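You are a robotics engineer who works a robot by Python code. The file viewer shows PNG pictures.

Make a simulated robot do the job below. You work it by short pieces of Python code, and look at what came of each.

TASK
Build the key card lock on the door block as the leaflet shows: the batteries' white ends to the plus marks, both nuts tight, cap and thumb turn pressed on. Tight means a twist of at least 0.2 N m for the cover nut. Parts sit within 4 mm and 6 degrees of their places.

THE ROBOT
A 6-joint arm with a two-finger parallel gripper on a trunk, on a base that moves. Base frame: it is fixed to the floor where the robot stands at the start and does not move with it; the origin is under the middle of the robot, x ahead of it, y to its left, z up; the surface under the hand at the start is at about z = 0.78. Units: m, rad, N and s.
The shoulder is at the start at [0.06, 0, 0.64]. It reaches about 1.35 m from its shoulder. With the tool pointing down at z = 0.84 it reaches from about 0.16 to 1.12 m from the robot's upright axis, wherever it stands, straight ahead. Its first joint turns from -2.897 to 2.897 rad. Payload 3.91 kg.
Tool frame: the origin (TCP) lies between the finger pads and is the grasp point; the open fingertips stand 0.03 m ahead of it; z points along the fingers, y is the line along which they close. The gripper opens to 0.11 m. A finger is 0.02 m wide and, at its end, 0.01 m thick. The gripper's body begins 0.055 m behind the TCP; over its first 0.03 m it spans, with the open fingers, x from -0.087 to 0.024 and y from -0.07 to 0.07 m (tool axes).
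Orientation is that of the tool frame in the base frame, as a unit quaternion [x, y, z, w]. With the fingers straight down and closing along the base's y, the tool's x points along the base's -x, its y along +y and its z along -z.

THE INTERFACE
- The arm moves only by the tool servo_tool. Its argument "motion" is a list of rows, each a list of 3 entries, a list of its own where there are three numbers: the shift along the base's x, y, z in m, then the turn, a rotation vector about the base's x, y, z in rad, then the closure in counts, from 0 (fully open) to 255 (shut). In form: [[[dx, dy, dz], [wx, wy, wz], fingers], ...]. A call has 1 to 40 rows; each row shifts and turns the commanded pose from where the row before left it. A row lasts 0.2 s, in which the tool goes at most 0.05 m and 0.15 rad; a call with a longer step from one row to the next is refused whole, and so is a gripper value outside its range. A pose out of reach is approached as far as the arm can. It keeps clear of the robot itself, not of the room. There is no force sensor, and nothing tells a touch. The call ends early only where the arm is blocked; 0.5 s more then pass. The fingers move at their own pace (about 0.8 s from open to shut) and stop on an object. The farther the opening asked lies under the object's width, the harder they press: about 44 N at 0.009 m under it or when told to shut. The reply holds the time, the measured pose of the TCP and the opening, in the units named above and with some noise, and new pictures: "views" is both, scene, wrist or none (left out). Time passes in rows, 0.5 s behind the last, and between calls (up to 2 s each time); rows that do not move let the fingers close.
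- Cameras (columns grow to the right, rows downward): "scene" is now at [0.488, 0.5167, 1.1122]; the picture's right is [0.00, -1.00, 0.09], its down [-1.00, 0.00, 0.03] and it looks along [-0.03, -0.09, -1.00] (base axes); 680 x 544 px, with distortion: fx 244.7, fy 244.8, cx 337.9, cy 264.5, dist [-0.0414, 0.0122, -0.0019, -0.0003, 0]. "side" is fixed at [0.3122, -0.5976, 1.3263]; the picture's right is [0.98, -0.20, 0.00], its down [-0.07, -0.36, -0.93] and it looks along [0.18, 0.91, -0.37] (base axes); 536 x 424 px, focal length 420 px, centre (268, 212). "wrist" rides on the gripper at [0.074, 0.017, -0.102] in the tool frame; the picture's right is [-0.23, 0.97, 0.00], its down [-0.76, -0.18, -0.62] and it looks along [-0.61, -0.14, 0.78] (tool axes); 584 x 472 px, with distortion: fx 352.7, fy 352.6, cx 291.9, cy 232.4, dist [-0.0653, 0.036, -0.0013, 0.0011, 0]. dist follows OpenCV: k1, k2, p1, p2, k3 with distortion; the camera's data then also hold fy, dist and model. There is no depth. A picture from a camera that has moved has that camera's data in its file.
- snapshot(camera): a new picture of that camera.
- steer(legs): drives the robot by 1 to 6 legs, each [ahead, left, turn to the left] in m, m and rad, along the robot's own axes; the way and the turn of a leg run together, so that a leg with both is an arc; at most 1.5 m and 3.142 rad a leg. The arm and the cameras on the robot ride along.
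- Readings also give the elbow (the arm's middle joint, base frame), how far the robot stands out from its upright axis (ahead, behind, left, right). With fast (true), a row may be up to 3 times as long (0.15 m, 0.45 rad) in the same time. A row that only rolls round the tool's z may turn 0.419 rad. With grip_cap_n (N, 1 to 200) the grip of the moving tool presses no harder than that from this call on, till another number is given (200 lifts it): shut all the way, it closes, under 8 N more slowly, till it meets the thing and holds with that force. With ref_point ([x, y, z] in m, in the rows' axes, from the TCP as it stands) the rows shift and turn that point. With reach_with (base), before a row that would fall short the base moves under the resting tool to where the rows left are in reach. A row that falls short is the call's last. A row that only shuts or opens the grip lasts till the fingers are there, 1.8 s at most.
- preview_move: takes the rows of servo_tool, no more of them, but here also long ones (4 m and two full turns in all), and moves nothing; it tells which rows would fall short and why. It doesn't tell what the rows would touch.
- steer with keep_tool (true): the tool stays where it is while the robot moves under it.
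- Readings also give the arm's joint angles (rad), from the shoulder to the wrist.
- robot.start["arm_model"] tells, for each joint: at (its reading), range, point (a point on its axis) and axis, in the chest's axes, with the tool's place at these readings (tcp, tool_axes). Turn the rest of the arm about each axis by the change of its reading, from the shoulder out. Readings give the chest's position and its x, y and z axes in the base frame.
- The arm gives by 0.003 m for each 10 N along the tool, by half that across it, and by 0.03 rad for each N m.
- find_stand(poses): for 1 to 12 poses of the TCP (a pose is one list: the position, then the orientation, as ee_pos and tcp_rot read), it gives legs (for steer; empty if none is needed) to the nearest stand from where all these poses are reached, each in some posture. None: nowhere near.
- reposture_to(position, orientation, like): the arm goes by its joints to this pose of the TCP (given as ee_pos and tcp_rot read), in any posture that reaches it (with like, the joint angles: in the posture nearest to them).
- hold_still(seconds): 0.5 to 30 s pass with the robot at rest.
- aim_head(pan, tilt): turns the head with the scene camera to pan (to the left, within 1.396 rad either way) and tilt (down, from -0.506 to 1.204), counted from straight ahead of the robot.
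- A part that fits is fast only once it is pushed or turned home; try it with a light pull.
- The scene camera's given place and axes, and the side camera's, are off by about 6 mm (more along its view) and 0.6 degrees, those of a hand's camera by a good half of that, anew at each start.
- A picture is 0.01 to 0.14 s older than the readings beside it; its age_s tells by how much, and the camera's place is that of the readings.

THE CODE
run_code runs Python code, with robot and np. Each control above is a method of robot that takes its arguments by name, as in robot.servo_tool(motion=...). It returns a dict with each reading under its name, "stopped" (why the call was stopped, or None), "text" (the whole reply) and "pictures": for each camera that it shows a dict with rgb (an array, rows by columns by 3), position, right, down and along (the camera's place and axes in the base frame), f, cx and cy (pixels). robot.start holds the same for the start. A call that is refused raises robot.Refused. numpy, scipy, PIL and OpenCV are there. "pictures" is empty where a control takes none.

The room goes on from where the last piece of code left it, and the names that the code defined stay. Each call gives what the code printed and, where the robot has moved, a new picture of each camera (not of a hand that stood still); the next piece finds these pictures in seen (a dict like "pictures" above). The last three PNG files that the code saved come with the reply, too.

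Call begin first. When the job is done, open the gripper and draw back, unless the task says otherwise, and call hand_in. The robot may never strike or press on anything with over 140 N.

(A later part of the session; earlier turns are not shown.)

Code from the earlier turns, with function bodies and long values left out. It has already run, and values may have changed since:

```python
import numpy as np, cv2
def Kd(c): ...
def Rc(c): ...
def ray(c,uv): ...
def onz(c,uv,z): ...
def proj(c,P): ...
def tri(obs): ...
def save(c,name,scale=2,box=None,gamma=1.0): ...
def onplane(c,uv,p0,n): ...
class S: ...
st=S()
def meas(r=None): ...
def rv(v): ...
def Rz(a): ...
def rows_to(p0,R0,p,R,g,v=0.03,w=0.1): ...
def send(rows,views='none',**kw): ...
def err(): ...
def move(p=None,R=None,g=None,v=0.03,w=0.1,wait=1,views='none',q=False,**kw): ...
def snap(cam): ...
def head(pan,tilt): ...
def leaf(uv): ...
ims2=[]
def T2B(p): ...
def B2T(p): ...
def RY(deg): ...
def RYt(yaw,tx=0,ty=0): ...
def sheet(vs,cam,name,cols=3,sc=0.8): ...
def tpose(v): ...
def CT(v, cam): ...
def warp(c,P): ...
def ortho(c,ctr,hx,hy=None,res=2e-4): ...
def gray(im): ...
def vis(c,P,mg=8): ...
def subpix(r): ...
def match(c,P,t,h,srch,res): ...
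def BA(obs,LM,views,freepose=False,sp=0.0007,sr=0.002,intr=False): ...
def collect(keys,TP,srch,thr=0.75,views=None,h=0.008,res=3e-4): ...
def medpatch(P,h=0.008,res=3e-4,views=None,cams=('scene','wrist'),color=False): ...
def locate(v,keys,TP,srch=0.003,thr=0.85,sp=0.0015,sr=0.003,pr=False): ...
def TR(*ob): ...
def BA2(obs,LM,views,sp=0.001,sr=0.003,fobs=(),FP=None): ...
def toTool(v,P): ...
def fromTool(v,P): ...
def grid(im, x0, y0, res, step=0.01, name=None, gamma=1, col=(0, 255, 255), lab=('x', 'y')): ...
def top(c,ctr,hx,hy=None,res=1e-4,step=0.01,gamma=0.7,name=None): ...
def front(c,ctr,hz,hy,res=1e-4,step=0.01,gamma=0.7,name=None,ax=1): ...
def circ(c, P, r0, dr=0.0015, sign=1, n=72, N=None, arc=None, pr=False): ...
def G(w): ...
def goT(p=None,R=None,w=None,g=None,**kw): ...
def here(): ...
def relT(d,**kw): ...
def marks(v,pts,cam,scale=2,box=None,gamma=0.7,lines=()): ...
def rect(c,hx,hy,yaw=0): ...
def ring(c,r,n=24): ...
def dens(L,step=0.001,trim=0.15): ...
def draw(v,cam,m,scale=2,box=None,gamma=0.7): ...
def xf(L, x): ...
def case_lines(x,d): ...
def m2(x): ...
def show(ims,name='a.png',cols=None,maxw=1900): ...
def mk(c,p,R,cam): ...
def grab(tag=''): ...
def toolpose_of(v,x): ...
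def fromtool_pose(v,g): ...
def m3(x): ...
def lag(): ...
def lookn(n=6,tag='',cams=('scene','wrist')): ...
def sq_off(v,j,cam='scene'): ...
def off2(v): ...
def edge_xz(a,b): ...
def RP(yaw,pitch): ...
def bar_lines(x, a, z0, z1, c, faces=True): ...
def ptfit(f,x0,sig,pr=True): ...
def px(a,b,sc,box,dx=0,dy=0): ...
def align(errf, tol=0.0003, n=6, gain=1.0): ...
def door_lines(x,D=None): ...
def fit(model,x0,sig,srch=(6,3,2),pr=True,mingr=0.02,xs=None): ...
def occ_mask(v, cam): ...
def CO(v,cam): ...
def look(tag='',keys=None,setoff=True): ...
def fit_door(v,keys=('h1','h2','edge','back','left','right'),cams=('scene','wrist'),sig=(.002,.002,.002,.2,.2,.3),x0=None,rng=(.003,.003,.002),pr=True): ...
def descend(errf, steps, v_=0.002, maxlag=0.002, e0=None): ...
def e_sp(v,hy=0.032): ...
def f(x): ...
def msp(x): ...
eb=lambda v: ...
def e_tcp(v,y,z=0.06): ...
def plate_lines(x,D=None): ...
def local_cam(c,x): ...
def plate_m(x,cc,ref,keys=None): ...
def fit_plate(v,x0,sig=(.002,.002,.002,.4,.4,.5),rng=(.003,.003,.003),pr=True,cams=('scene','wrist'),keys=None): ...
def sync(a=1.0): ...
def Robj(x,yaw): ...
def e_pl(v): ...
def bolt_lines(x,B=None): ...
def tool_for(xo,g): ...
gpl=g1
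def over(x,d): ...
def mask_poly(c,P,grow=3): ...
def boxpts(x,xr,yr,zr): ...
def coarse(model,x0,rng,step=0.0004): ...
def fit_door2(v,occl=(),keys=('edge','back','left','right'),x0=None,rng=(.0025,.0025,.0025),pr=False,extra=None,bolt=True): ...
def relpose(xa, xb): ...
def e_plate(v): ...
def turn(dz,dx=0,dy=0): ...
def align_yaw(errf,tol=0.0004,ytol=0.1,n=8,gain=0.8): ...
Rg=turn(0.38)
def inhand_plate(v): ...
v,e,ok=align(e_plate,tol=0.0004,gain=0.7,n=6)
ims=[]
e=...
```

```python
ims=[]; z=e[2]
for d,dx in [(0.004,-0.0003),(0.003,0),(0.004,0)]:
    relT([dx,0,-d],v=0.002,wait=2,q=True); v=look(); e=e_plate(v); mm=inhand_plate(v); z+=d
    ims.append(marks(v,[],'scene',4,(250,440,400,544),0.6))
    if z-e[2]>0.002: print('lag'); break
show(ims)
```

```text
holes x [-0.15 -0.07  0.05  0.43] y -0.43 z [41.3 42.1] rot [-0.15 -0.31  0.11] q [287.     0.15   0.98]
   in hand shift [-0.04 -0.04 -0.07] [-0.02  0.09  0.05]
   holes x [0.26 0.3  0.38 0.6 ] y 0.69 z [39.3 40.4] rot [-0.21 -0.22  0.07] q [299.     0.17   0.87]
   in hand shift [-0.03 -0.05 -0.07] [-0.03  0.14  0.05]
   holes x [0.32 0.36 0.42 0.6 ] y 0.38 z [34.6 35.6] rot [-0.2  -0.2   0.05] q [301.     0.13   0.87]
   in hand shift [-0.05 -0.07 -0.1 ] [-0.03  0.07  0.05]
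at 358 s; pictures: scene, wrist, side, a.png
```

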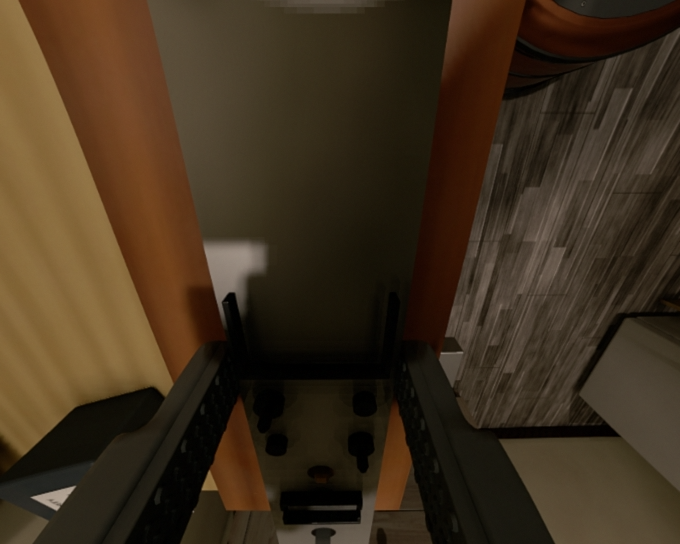

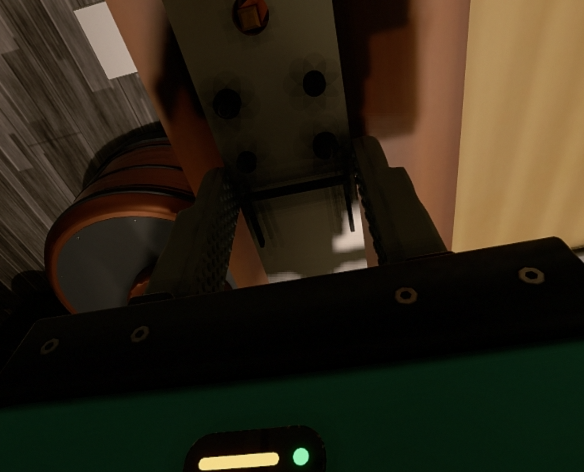

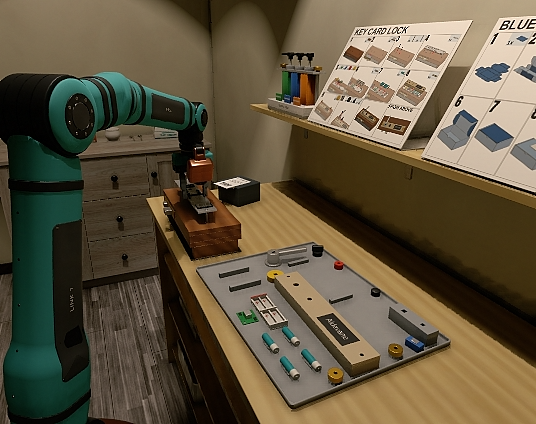

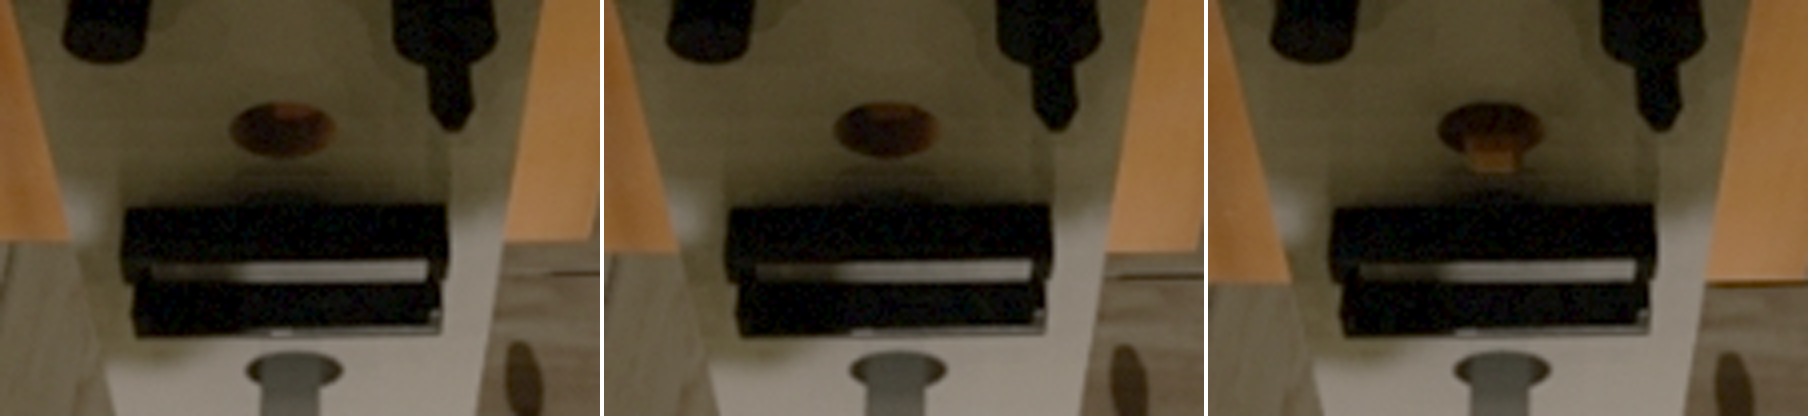

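```python
z=e[2]
for d in [0.01,0.01,0.007,0.004]:
    relT([0.7*e[0],0.7*e[1],-d],v=0.003,wait=2,q=True); v=look(); e=e_plate(v); mm=inhand_plate(v); z+=d
    if z-e[2]>0.002: print('lag'); break
print(e)
if e[2]>-0.0055:
    relT([0,0,e[2]+0.0026],v=0.001,wait=2); v=look(); e=e_plate(v)
    goT(w=0.064,wait=3)
    relT([0,0,0.09],v=0.015,wait=2); sync()
    v=look(); x,mm=fit_door2(v,pr=True); xpl,mm2=fit_plate(v,over(x,[0,0,0.003])); print(relpose(xpl,x))
    show([draw(v,'scene',mm+mm2,1.4,None,0.5),draw(v,'wrist',mm+mm2,1.6,(0,0,584,330),0.5)])
```

```text
holes x [-0.45 -0.36 -0.21  0.23] y -0.12 z [24. 25.] rot [-0.18 -0.31  0.13] q [298.     0.14   0.89]
   in hand shift [-0.01  0.21 -0.12] [-0.06  0.2   0.05]
   holes x [-0.19 -0.13 -0.03  0.28] y 0.51 z [12.7 15. ] rot [-0.44 -0.33  0.09] q [270.     0.1    0.94]
   in hand shift [-0.01 -0.1  -0.14] [-0.07  0.16  0.05]
   holes x [-0.07 -0.02  0.07  0.32] y 0.07 z [6.8 7.8] rot [-0.19 -0.32  0.08] q [228.     0.1    0.91]
   in hand shift [-0.03 -0.03 -0.15] [-0.09  0.12  0.05]
   holes x [-0.88 -0.81 -0.69 -0.35] y -0.64 z [2.7 3.6] rot [-0.18 -0.35  0.1 ] q [190.     0.09   0.93]
   in hand shift [-0.01  0.02 -0.13] [-0.09  0.19  0.05]
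[ 0.0006  0.0006 -0.0031]
t 364.8 cmd [458.5 524.9 897.7] meas [459.9 524.  899.5] deg [-0.12 -0.23  0.06] w 0.0515
   holes x [-0.86 -0.79 -0.68 -0.34] y -0.61 z [2.7 3.6] rot [-0.18 -0.35  0.1 ] q [190.     0.1    0.94]
t 366.3 cmd [458.5 524.9 897.7] meas [459.9 524.4 899.8] deg [-0.21 -0.3   0.06] w 0.0635
t 368.0 cmd [458.5 524.9 987.7] meas [458.9 525.2 989.1] deg [-0.21 -0.3   0.06] w 0.0635
fit n 477 med px 0.15 inl 0.83 x [ 0.4608  0.6184  0.8672 -0.1192 -0.2545 -0.4256]
fit n 615 med px 0.11 inl 0.95 x [ 0.4602  0.6173  0.8716  0.0264 -0.2511 -0.2088]
[-0.0006 -0.0011  0.0044  0.146   0.0038  0.2165]
at 368 s; pictures: scene, wrist, side, a.png
```

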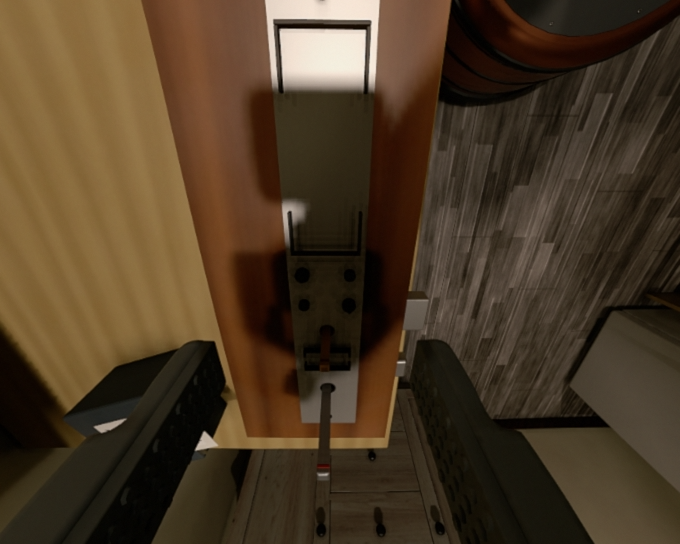

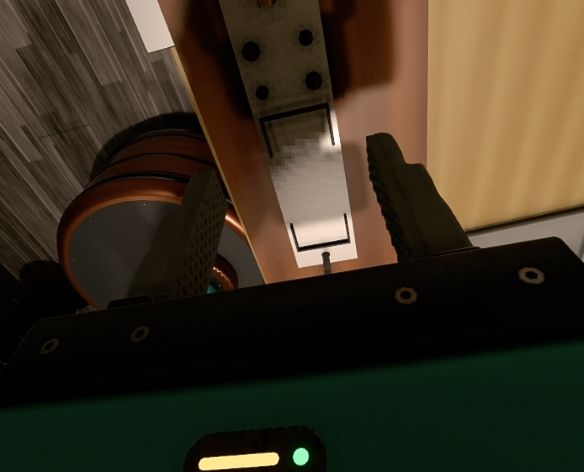

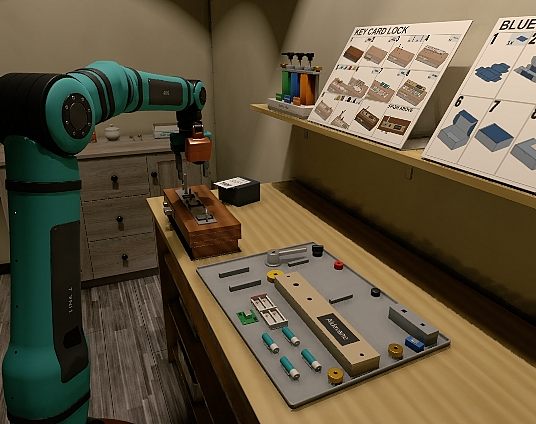

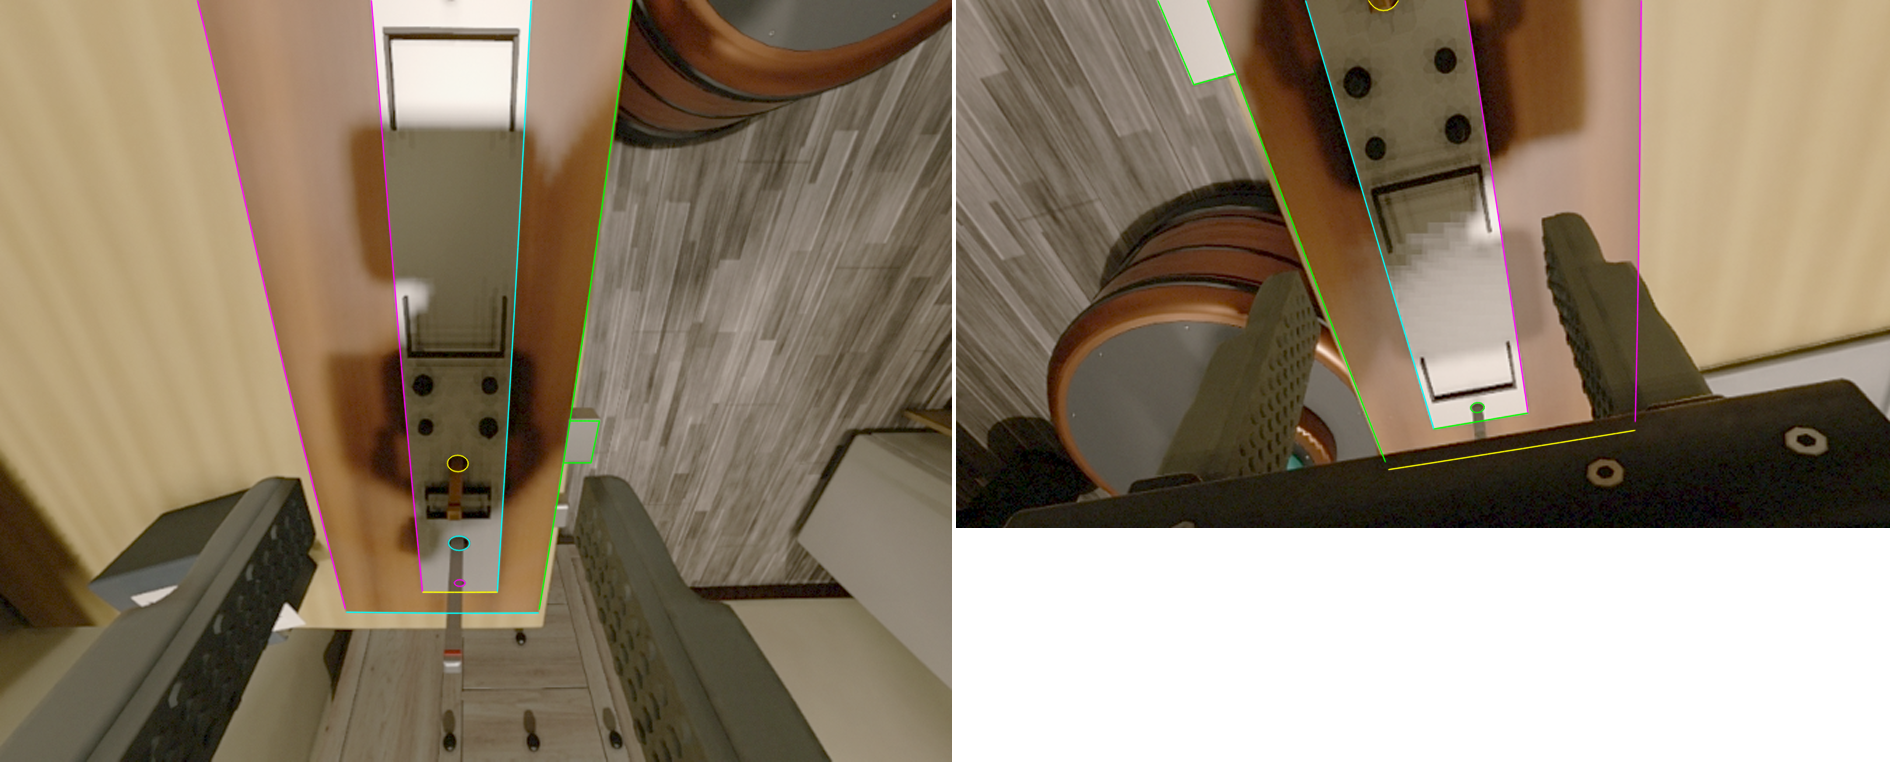

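```python
goT([0.44,0.53,1.0],RY(-45),w=0.11,wait=0,q=True)
VP=[]
for p,R in [((0.425,0.60,0.985),RP(0,22)),((0.42,0.55,0.95),RP(0,22)),((0.42,0.47,0.95),RP(0,22))]:
    goT(p,R,wait=2); v=look('plate_on'); VP.append(v)
    x,mm=fit_door2(v,pr=True,bolt=False); xpl,mm2=fit_plate(v,over(x,[0,-0.001,0.004])); print(relpose(xpl,x)); v['xd']=x; v['xp']=xpl
def ltop(v,cam,x,ctr,hx,hy,res=1e-4,step=0.01,gamma=0.6):
    xs=ctr[0]-np.arange(-round(hx/res),round(hx/res)+1)*res; ys=ctr[1]-np.arange(-round(hy/res),round(hy/res)+1)*res
    P=np.stack(np.broadcast_arrays(xs[:,None],ys[None,:],ctr[2]),-1)
    return grid(warp(CT(v,cam),xf(P,x))[0],xs[0],ys[0],res,step,None,gamma)
def lfront(v,cam,x,ctr,hz,hy,res=1e-4,step=0.01,gamma=0.6,ax=1):
    zs=ctr[2]-np.arange(-round(hz/res),round(hz/res)+1)*res; ys=ctr[ax]-np.arange(-round(hy/res),round(hy/res)+1)*res
    P=np.stack(np.broadcast_arrays(*((ctr[0],ys[None,:],zs[:,None]) if ax==1 else (ys[None,:],ctr[1],zs[:,None]))),-1)
    return grid(warp(CT(v,cam),xf(P,x))[0],zs[0],ys[0],res,step,None,gamma)
show([ltop(VP[1],'scene',VP[1]['xp'],[0,-0.04,0],0.03,0.07,res=7.5e-5),ltop(VP[2],'scene',VP[2]['xp'],[0,-0.16,0],0.03,0.09,res=1e-4),lfront(VP[1],'wrist',VP[1]['xd'],[-0.0265,-0.06,0.01],0.02,0.09)],cols=1)
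```

```text
t 372.7 cmd [425. 600. 985.] meas [427.  598.8 985.3] deg [ 0.15 -0.05  0.43] w 0.11
fit n 488 med px 0.09 inl 0.98 x [ 0.4589  0.6186  0.8679  0.1505  0.0007 -0.1787]
fit n 832 med px 0.26 inl 0.76 x [0.4587 0.6179 0.873  0.2797 2.7979 0.0496]
[-0.0002 -0.0007  0.0052  0.1249  2.7977  0.2245]
t 374.1 cmd [420. 550. 950.] meas [421.6 547.4 950.4] deg [ 0.29 -0.06  0.34] w 0.11
fit n 431 med px 0.09 inl 0.98 x [ 0.4584  0.6201  0.8682  0.1734 -0.0149 -0.2343]
fit n 854 med px 0.31 inl 0.85 x [ 0.4577  0.6195  0.8722  0.1995 -0.9642 -0.0494]
[-0.0007 -0.0006  0.004   0.0281 -0.9489  0.1863]
t 375.6 cmd [420. 470. 950.] meas [422.3 472.  948.9] deg [0.28 0.05 0.45] w 0.11
fit n 361 med px 0.08 inl 0.99 x [ 0.4584  0.6181  0.8686  0.1948  0.0903 -0.3542]
fit n 606 med px 0.28 inl 0.92 x [ 0.4577  0.6173  0.8726  0.2365 -0.8397 -0.1604]
[-0.0007 -0.0008  0.004   0.0444 -0.9295  0.1954]
at 376 s; pictures: scene, wrist, side, a.png
```

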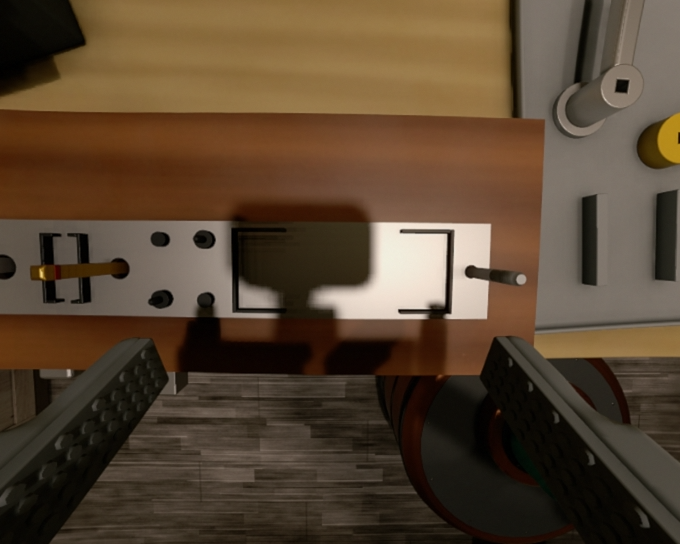

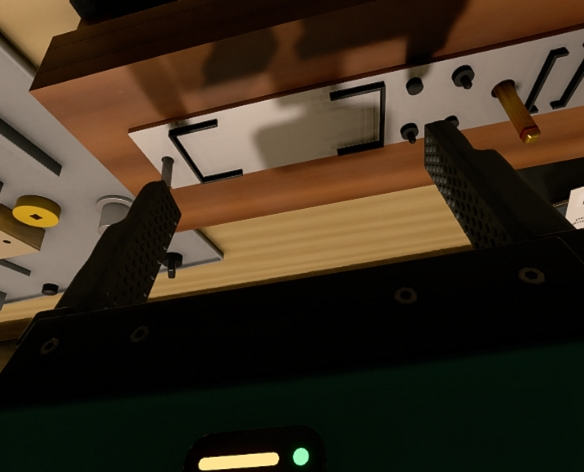

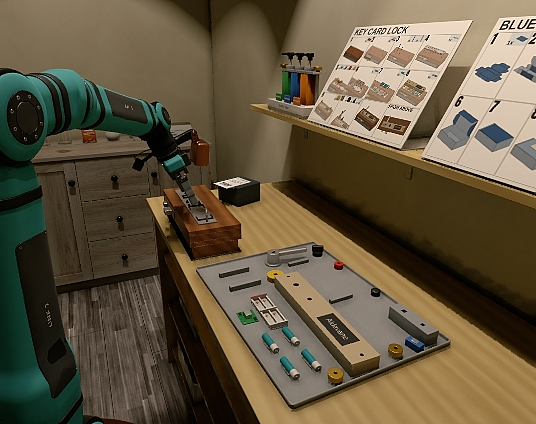

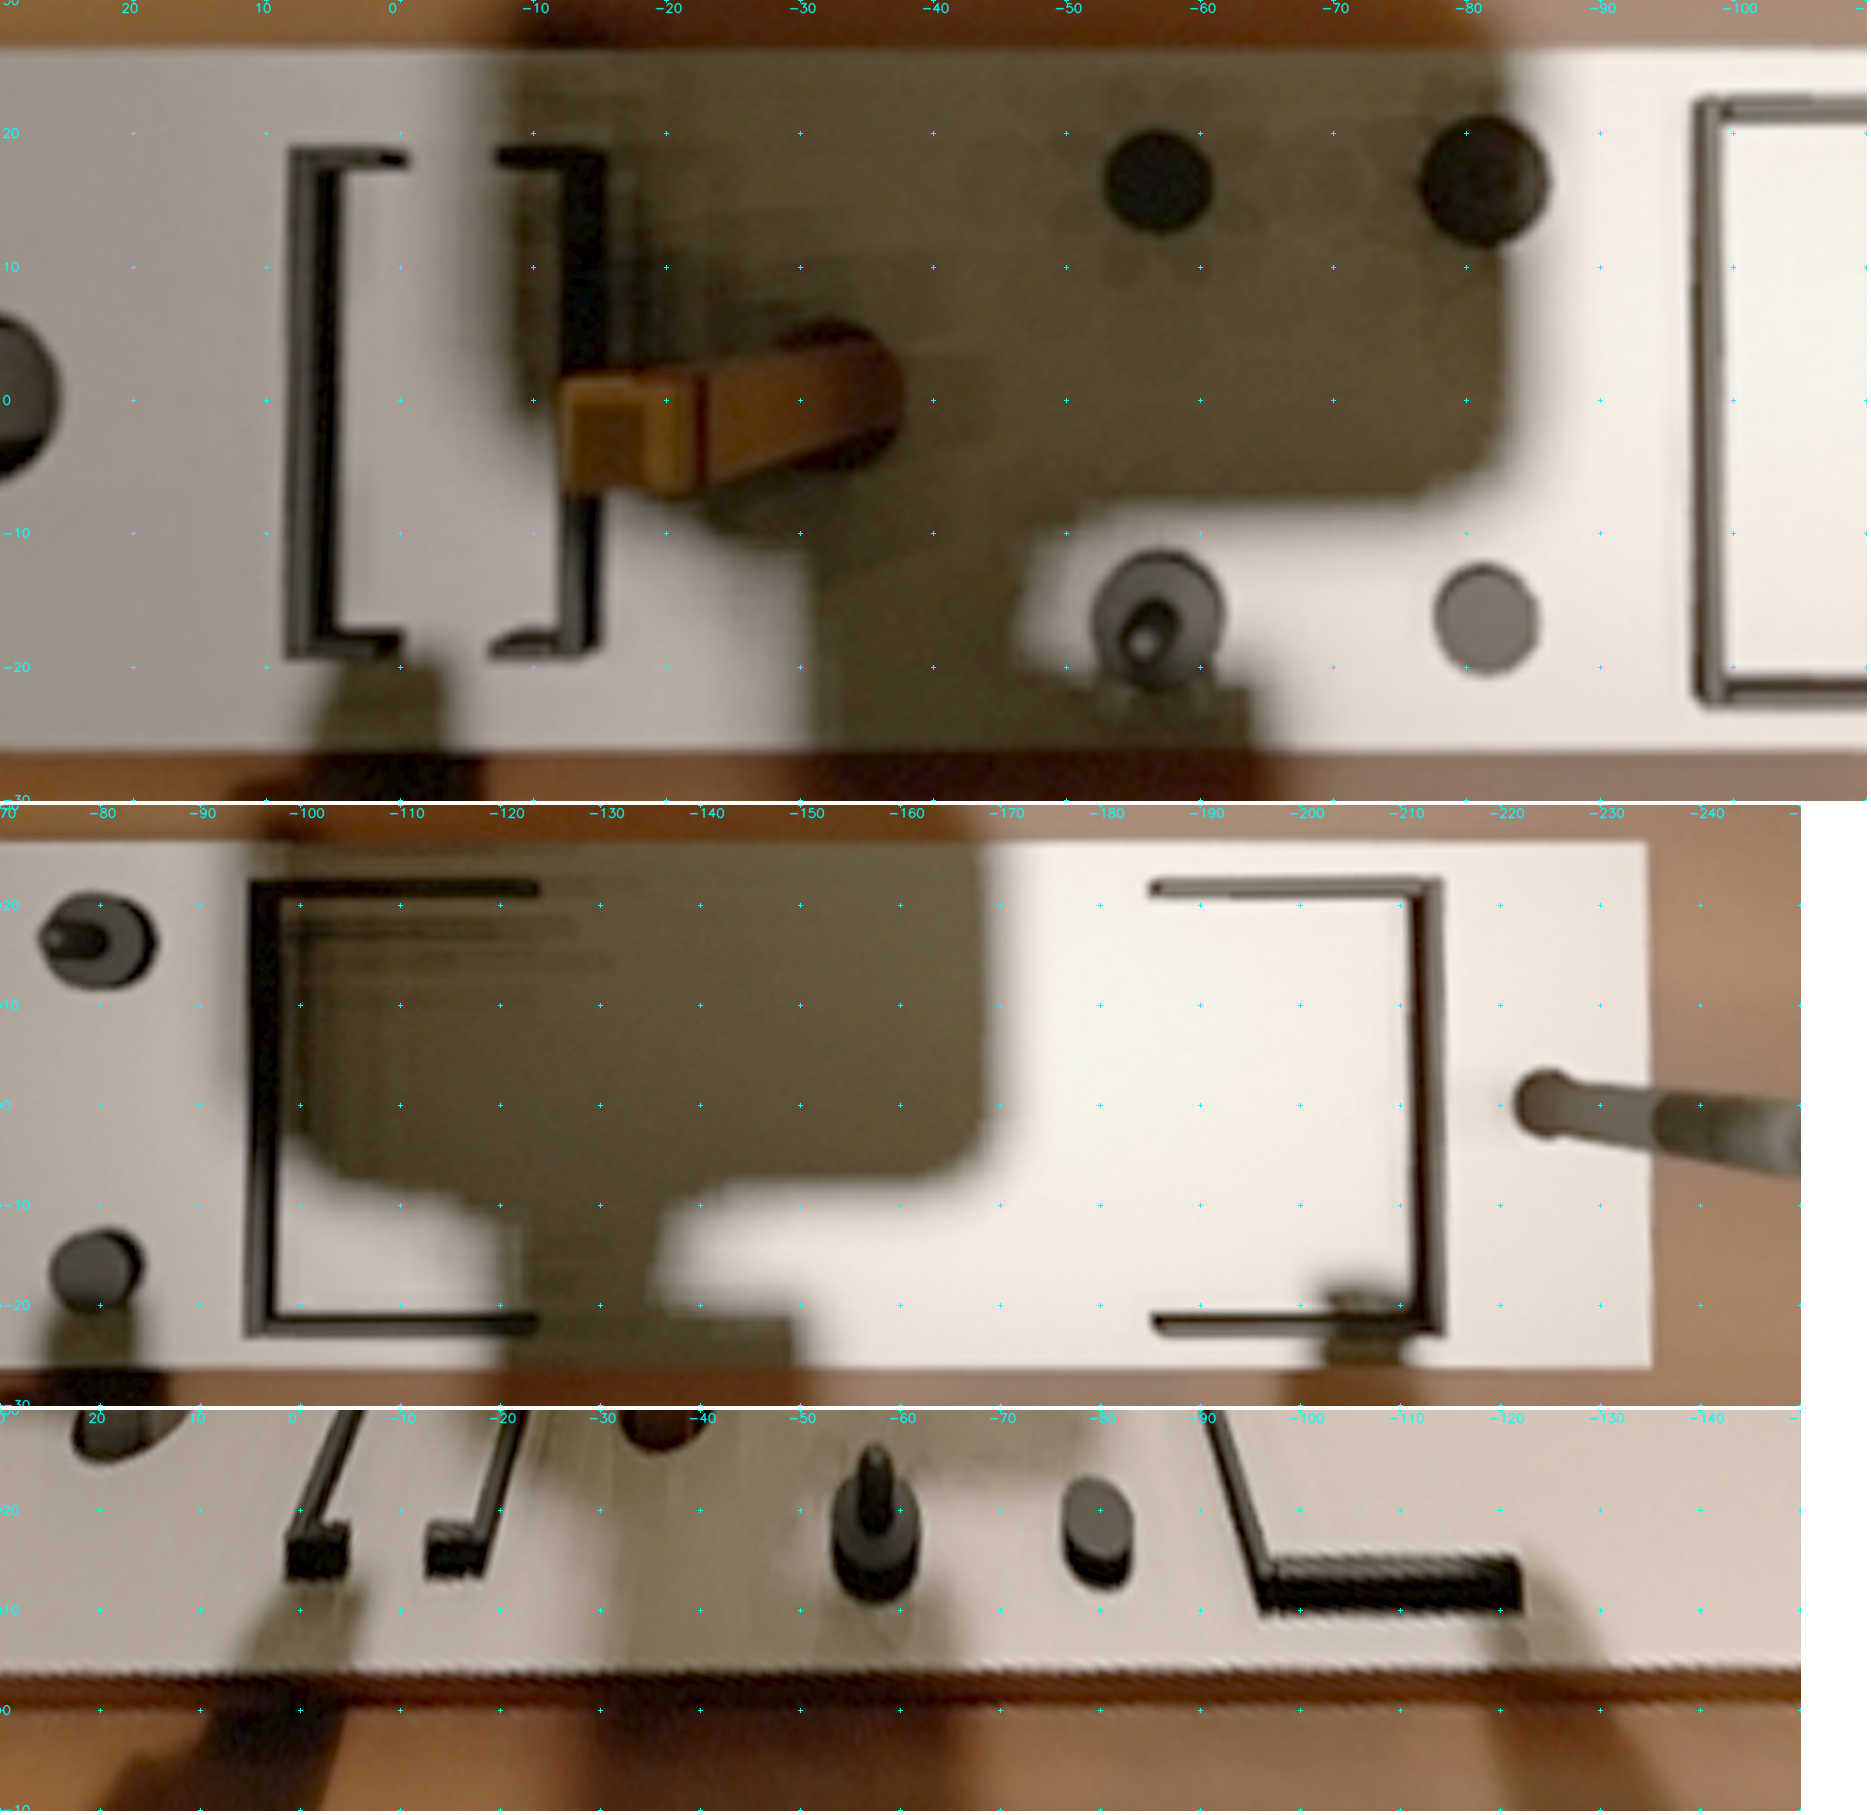

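```python
XPL=np.array([-0.0006,-0.0008,0.0036,0,0,0.2])   # plate in the door's frame
goT([0.44,0.40,1.0],RP(0,10),wait=0,q=True)
goT([0.45,0.15,0.98],RP(0,15),wait=0,q=True)
good3=['cv1','cv2','cv3','cv4','lab1','lab2','lab3','lab4','txt','txt2','yel','lev','red','pcb','nut1','nut2','min1','min2']
VQ=[]
for p,R in [((0.42,0.05,0.86),RP(0,15)),((0.53,0.175,0.875),RP(0,15)),((0.70,0.16,0.86),RP(0,22)),((0.67,-0.155,0.87),RP(0,22))]:
    goT(np.array(p)+[0,0,0.04],R,wait=0,q=True); goT(p,R,wait=2); sync(); v=look('small',good3,setoff=False); VQ.append(v); relT([0,0,0.04],wait=0,q=True)
show([top(CT(VQ[0],'scene'),[0.447,0.051,0.788],0.028,res=8e-5),top(CT(VQ[1],'scene'),[0.5677,0.1726,0.7997],0.028,res=8e-5),top(CT(VQ[2],'scene'),[0.742,0.16,0.8002],0.02,res=8e-5),
      top(CT(VQ[3],'scene'),[0.703,-0.162,0.806],0.028,res=8e-5),cv2.resize(ims2[1]['rgb'][80:150,180:260],None,fx=8,fy=8,interpolation=cv2.INTER_CUBIC),cv2.resize(ims2[0]['rgb'][235:300,370:450],None,fx=8,fy=8,interpolation=cv2.INTER_CUBIC)],cols=3)
```

```text
t 382.5 cmd [420.  50. 860.] meas [419.6  50.4 860.8] deg [0.13 0.08 0.29] w 0.11
locate: too few 0
t 386.5 cmd [530. 175. 875.] meas [531.6 175.7 875.1] deg [ 0.46 -0.18  0.22] w 0.11
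n 8 res 0.2 dp [-0.08 -0.78  6.32] dr [ 0.14 -0.03  0.06]
t 390.8 cmd [700. 160. 860.] meas [700.9 157.8 858.8] deg [ 0.51 -0.09  0.38] w 0.11
locate: too few 1
t 396.5 cmd [ 670. -155.  870.] meas [ 671.2 -153.5  870.4] deg [0.63 0.01 0.4 ] w 0.11
locate: too few 1
at 398 s; pictures: scene, wrist, side, a.png
```

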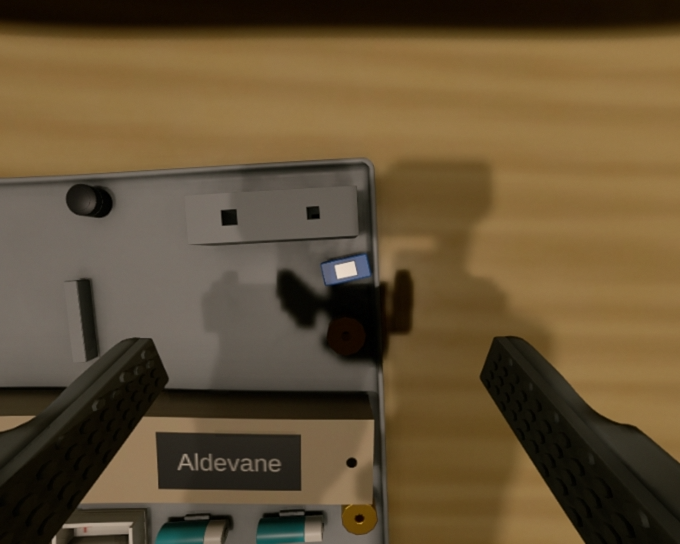

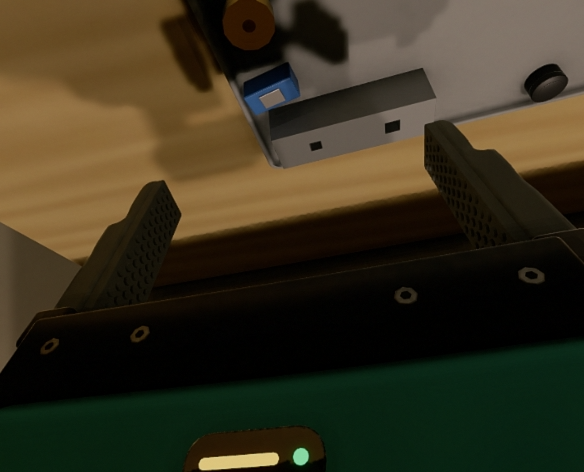

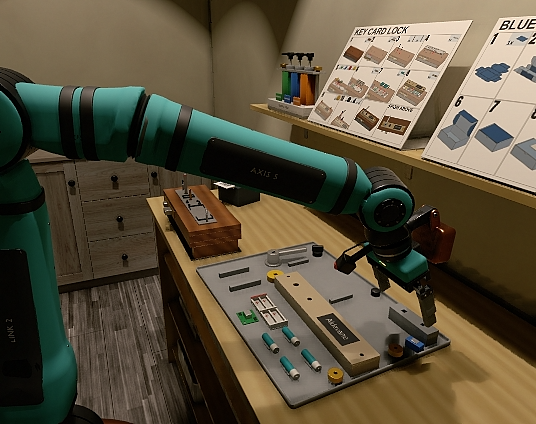

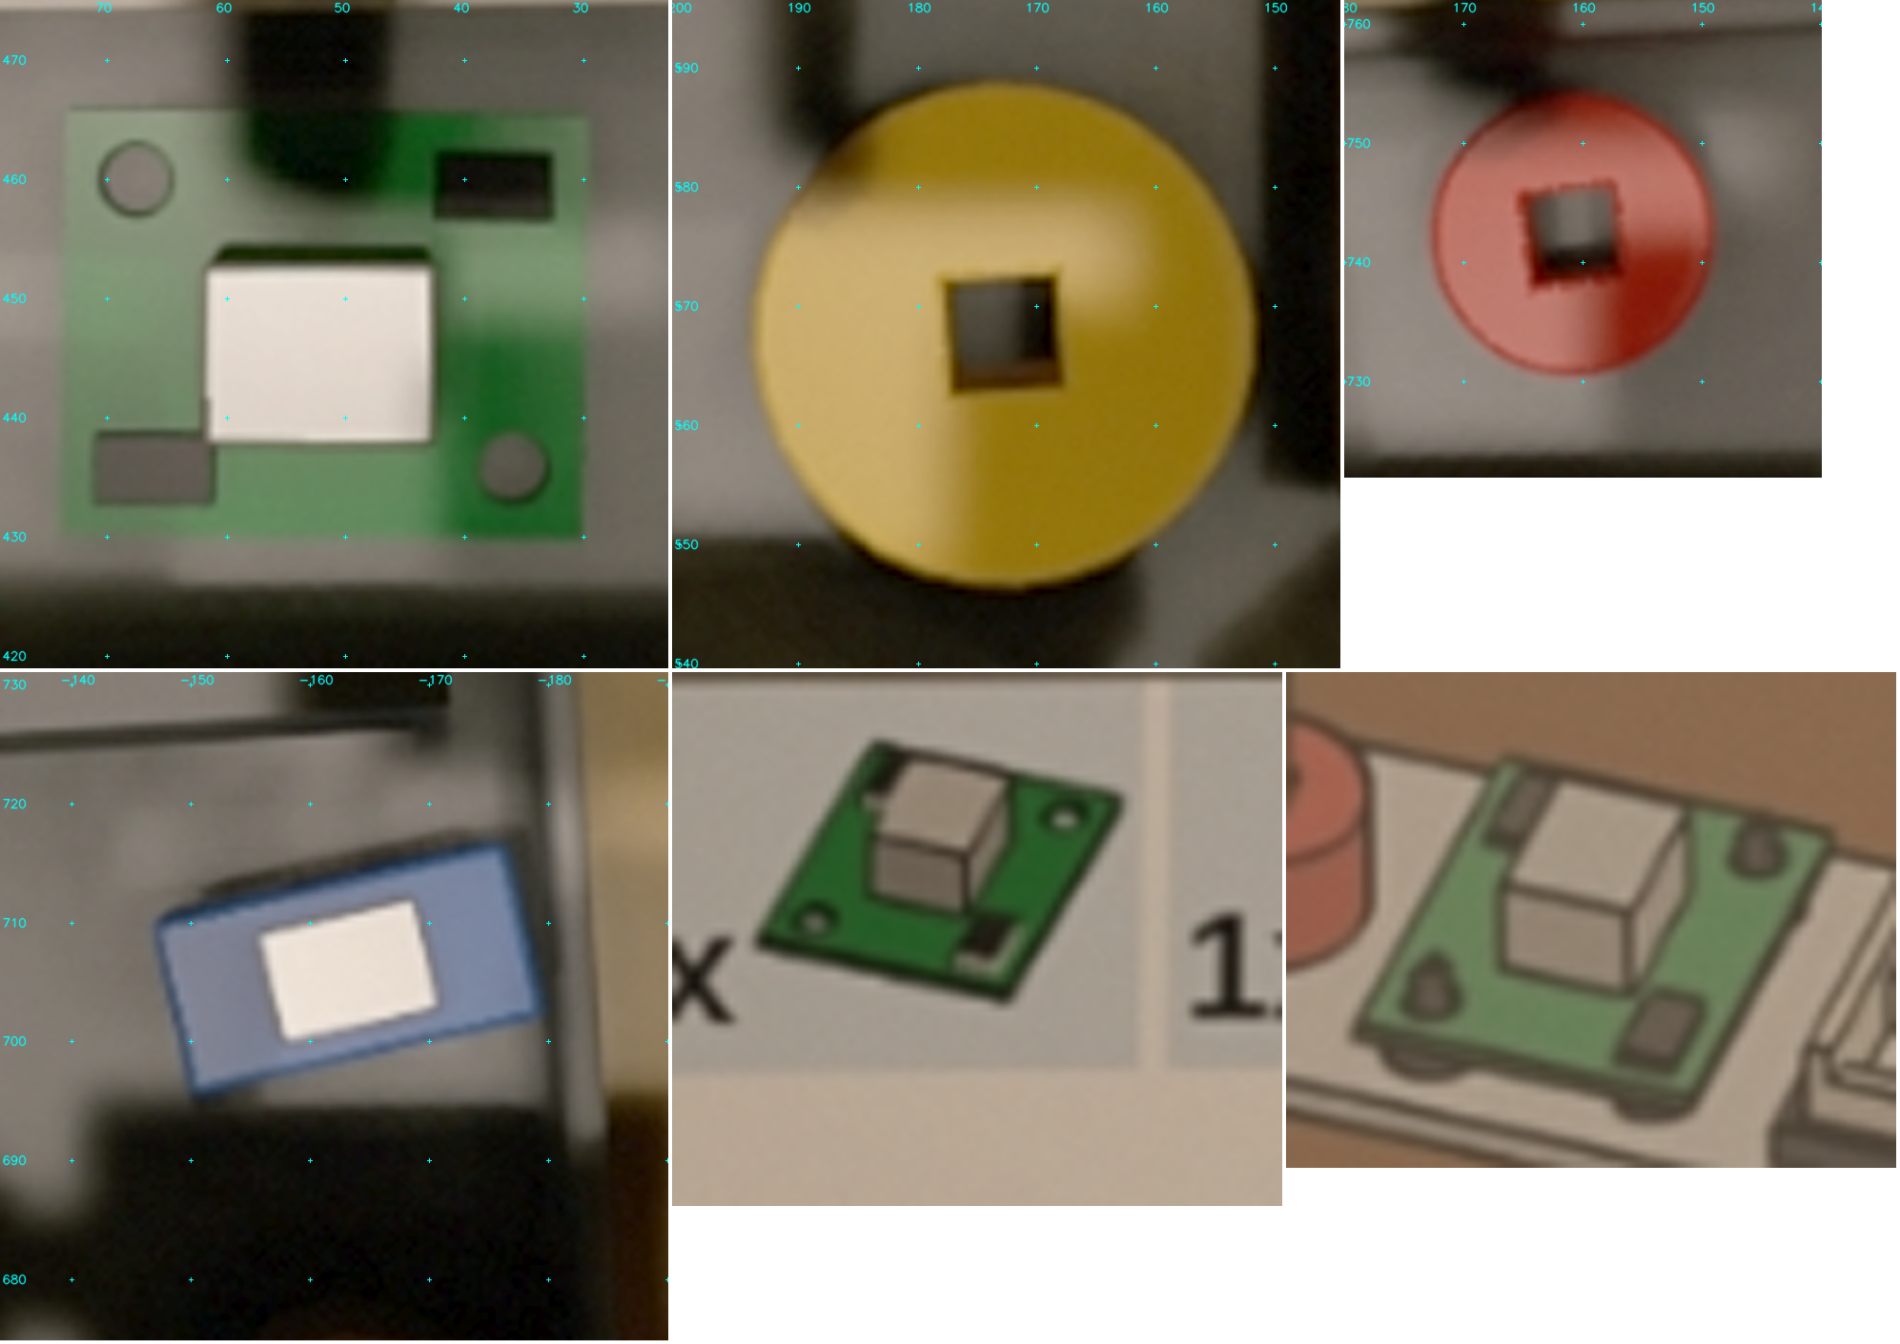

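```python
def sync(a=1.0,b=0.6):
    st.off=st.off+a*lag(); st.R=rv(b*err()[1])@st.R
def fit_post(v,x,y,z,a,p0=(0,0),cams=('scene','wrist'),rng=0.0035,pr=True):
    # top of a square spindle in the door's frame
    cc=[CO(v,cam) for cam in cams]; P=xf([[p0[0],y+p0[1],z]],x)[0]; x0=np.r_[P,x[3:6]]
    def m(q):
        out=[]
        for c in cc:
            out+=[(c,xf(rect([0,0,0],a-0.001,a-0.001),q))]
            C=local_cam(c,x0)
            for sx,sy in [(1,1),(1,-1),(-1,-1),(-1,1)]:
                if (C[0]*sx>a)!=(C[1]*sy>a): out.append((c,xf([[sx*a,sy*a,-0.003],[sx*a,sy*a,-0.016]],q)))
        return out
    q=coarse(m,x0,(rng,rng,0.0006),0.0003); q=fit(m,q,[.002,.002,.0005,1,1,3],srch=(2,2),pr=False)
    r_=relpose(q,x); 
    if pr: print('post top',np.round((r_[:3]-[0,y,0])*1e3,2),np.round(r_[3:],1),np.round(fit.q,2))
    return r_,m(q)
v=VP[0]; ims=[]
for y,z,a in [(0.032,0.0715,0.004),(-0.032,0.0415,0.003)]:
    r_,mm=fit_post(v,v['xd'],y,z,a); ims+=[draw(v,cam,mm,6,'auto',0.5) for cam in ('scene','wrist')]
show(ims,'b.png')
def disc_m(x,cc,r_,a,h,ref):
    out=[]
    for c in cc:
        C=local_cam(c,ref); th=np.arctan2(C[1],C[0]); d=np.hypot(C[0],C[1]); al=np.arccos(min(1,r_/d)) if d>r_ else 0
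        out.append((c,xf(ring([0,0,0],r_,36),x)))
        if a: out.append((c,xf(rect([0,0,0],a,a),x)))
        if h and al>0.3:
            t=th+np.linspace(-al,al,14); out.append((c,xf(np.c_[r_*np.cos(t),r_*np.sin(t),-h+0*t],x)))
    return out
def fit_disc(v,x0,r_,a,h,sig=(.002,.002,.002,.3,.3,3),rng=(.003,.003,.002),pr=True,dims=False,cams=('scene','wrist')):
    cc=[CO(v,cam) for cam in cams]
    m=lambda x:disc_m(x[:6],cc,*(x[6:] if dims else (r_,a,h)),x0)
    x=coarse(m,np.r_[x0,[r_,a,h] if dims else []],rng,0.0005); x=fit(m,x,list(sig)+([.0005,.0003,.001] if dims else []),srch=(3,2,2),pr=pr); return x,m(x)
xy=np.array([0.5677,0.1726,0.7997,0,0,3.5])
goT([0.60,0.0,0.92],RY(-45),wait=0,q=True)
goT([0.5677,0.1726,0.90],RY(-86.5),w=0.056,wait=1,q=True); sync()
goT([0.5677,0.1726,0.85],RY(-86.5),wait=2,v=0.01); v=look()
x,mm=fit_disc(v,xy,0.0212,0.0047,0.014,dims=True)
show([draw(v,cam,mm,5,'auto') for cam in ('scene','wrist')])
```

```text
post top [ 0.42  0.22 71.41] [ 0.1 -0.3  1. ] [136.     0.14   0.82]
post top [-0.06 -0.49 40.73] [ 0.4 -1.6 -1.1] [112.     0.23   0.9 ]
t 404.8 cmd [567.7 172.6 850. ] meas [566.1 171.3 848.3] deg [ 0.24 -0.1  -0.39] w 0.0556
fit n 584 med px 0.21 inl 0.89 x [ 0.5687  0.173   0.8001  0.3145 -0.1898  3.7451  0.021   0.0048  0.0143]
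at 405 s; pictures: scene, wrist, side, b.png, a.png
```

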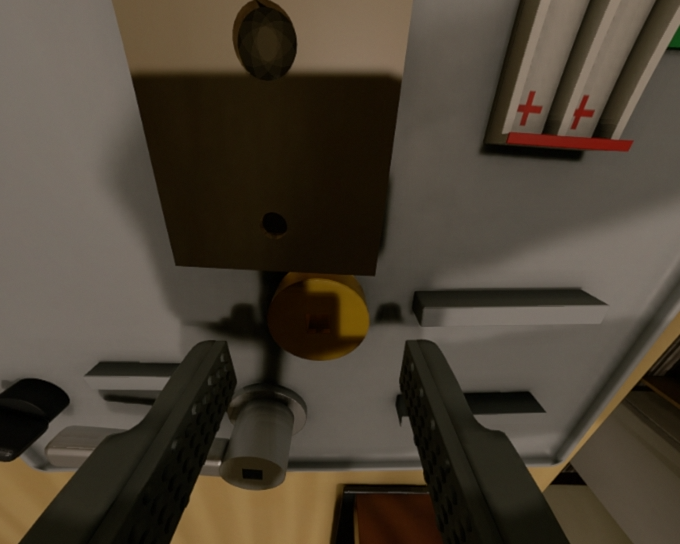

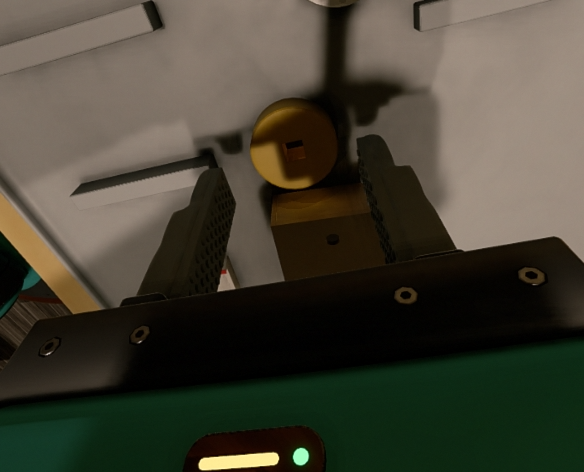

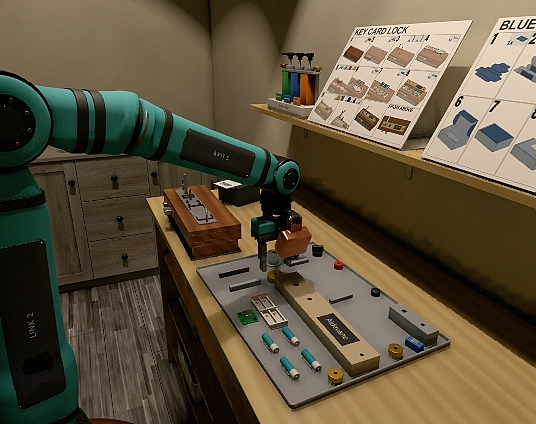

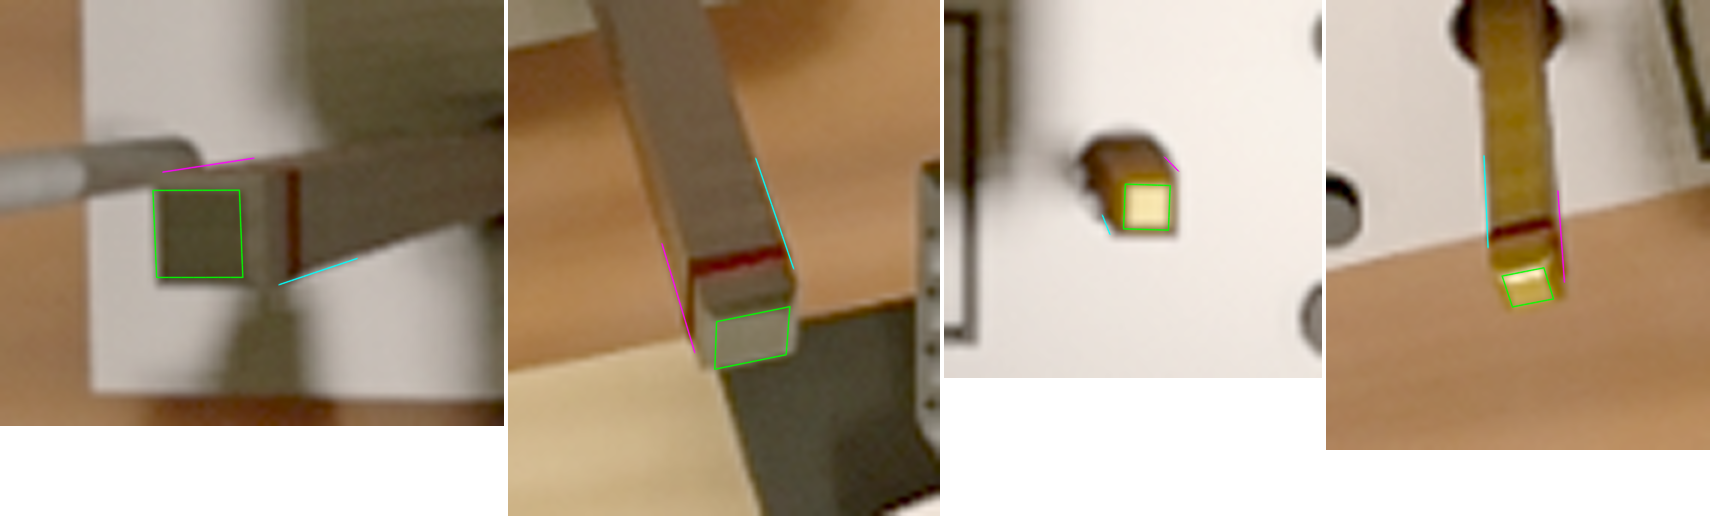

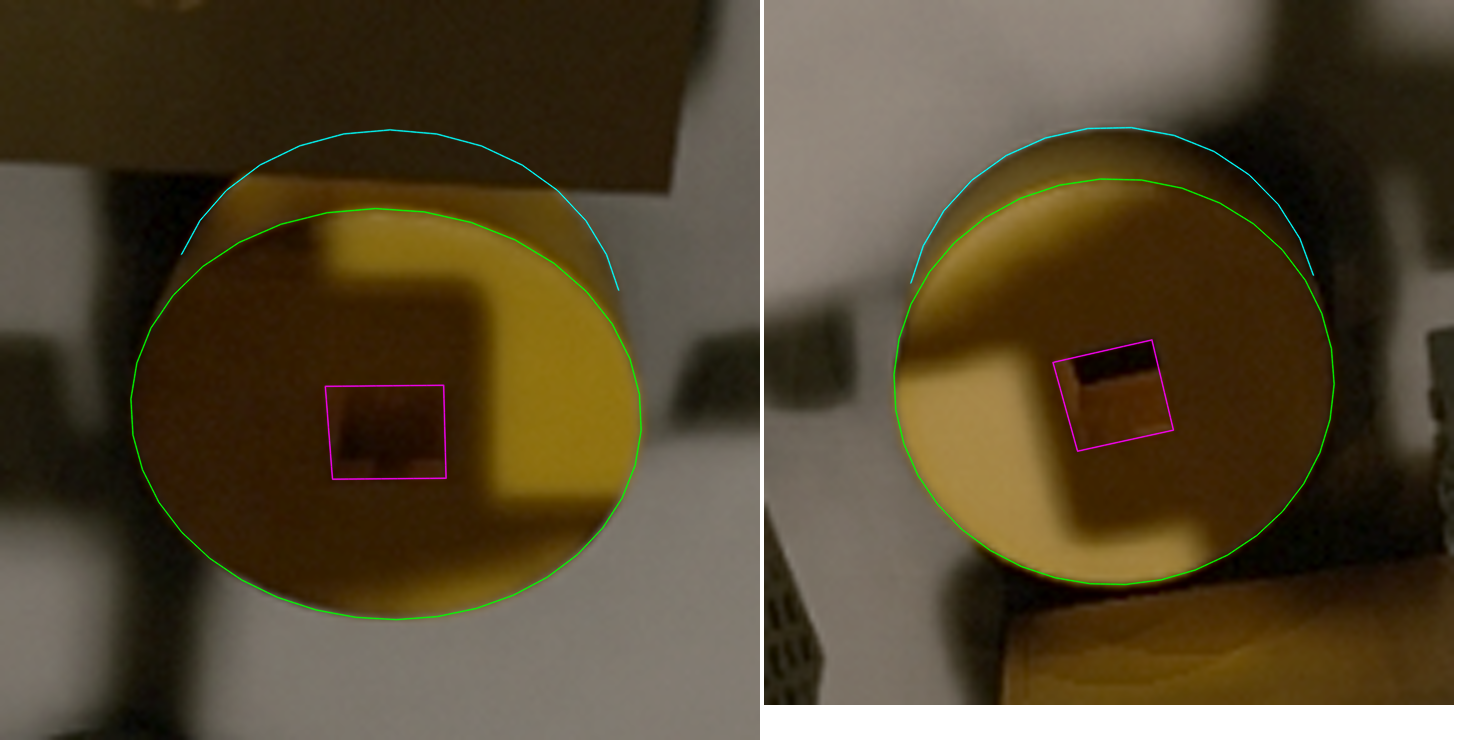

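```python
print('rail end',onz(CT(v,'scene'),(421,308),0.800))
def pick_to(errf,steps=(0.012,0.0),v_=0.006):
    for h in steps:
        v=look(); e=errf(v); print('   err',np.round(e*1e3,1))
        assert max(abs(e[0]),abs(e[1]))<0.006
        relT(e+[0,0,h],v=v_,wait=2,q=True)
    v=look(); e=errf(v); print('   err',np.round(e*1e3,1)); return v,e
def e_y(v):
    x,mm=fit_disc(v,xy,0.021,0.0048,0.014,pr=False); v['x']=x; v['mm']=mm; return x[:3]+[0,0,0.03-0.0105]-B2T(v['p'])
xy=x[:6].copy(); goT(w=0.049,wait=1,q=True)
v,e=pick_to(e_y)
if abs(e[0])>0.0007: relT([e[0],0,0],wait=1,q=True)
v0=look(); e_y(v0); g0=toolpose_of(v0,v0['x'])
goT(g=255,wait=2,grip_cap_n=25)
relT([0,0,0.04],v=0.008,wait=2); v=look()
x,mm=fit_disc(v,fromtool_pose(v,g0),0.021,0.0048,0.014,sig=(.002,.002,.001,1,1,3)); gy=toolpose_of(v,x); print(gy[0])
show([draw(v,cam,mm,5,'auto') for cam in ('scene','wrist')])
```

```text
rail end [0.5274 0.1632 0.8   ]
   err [  1.   -0.3 -31.1]
   err [ -0.3   0.5 -11.9]
   err [-0.6  0.4  1.3]
t 410.4 cmd [568.4 172.8 819. ] meas [567.3 172.6 818. ] deg [ 0.25  0.06 -0.23] w 0.0407
t 411.9 cmd [568.4 172.8 859. ] meas [567.8 173.  858.2] deg [ 0.25  0.06 -0.23] w 0.0407
fit n 445 med px 0.18 inl 0.91 x [ 0.5682  0.1737  0.8411 -0.0477 -0.0808  3.7895]
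[ 0.0008 -0.0001  0.0179]
at 412 s; pictures: scene, wrist, side, a.png
```

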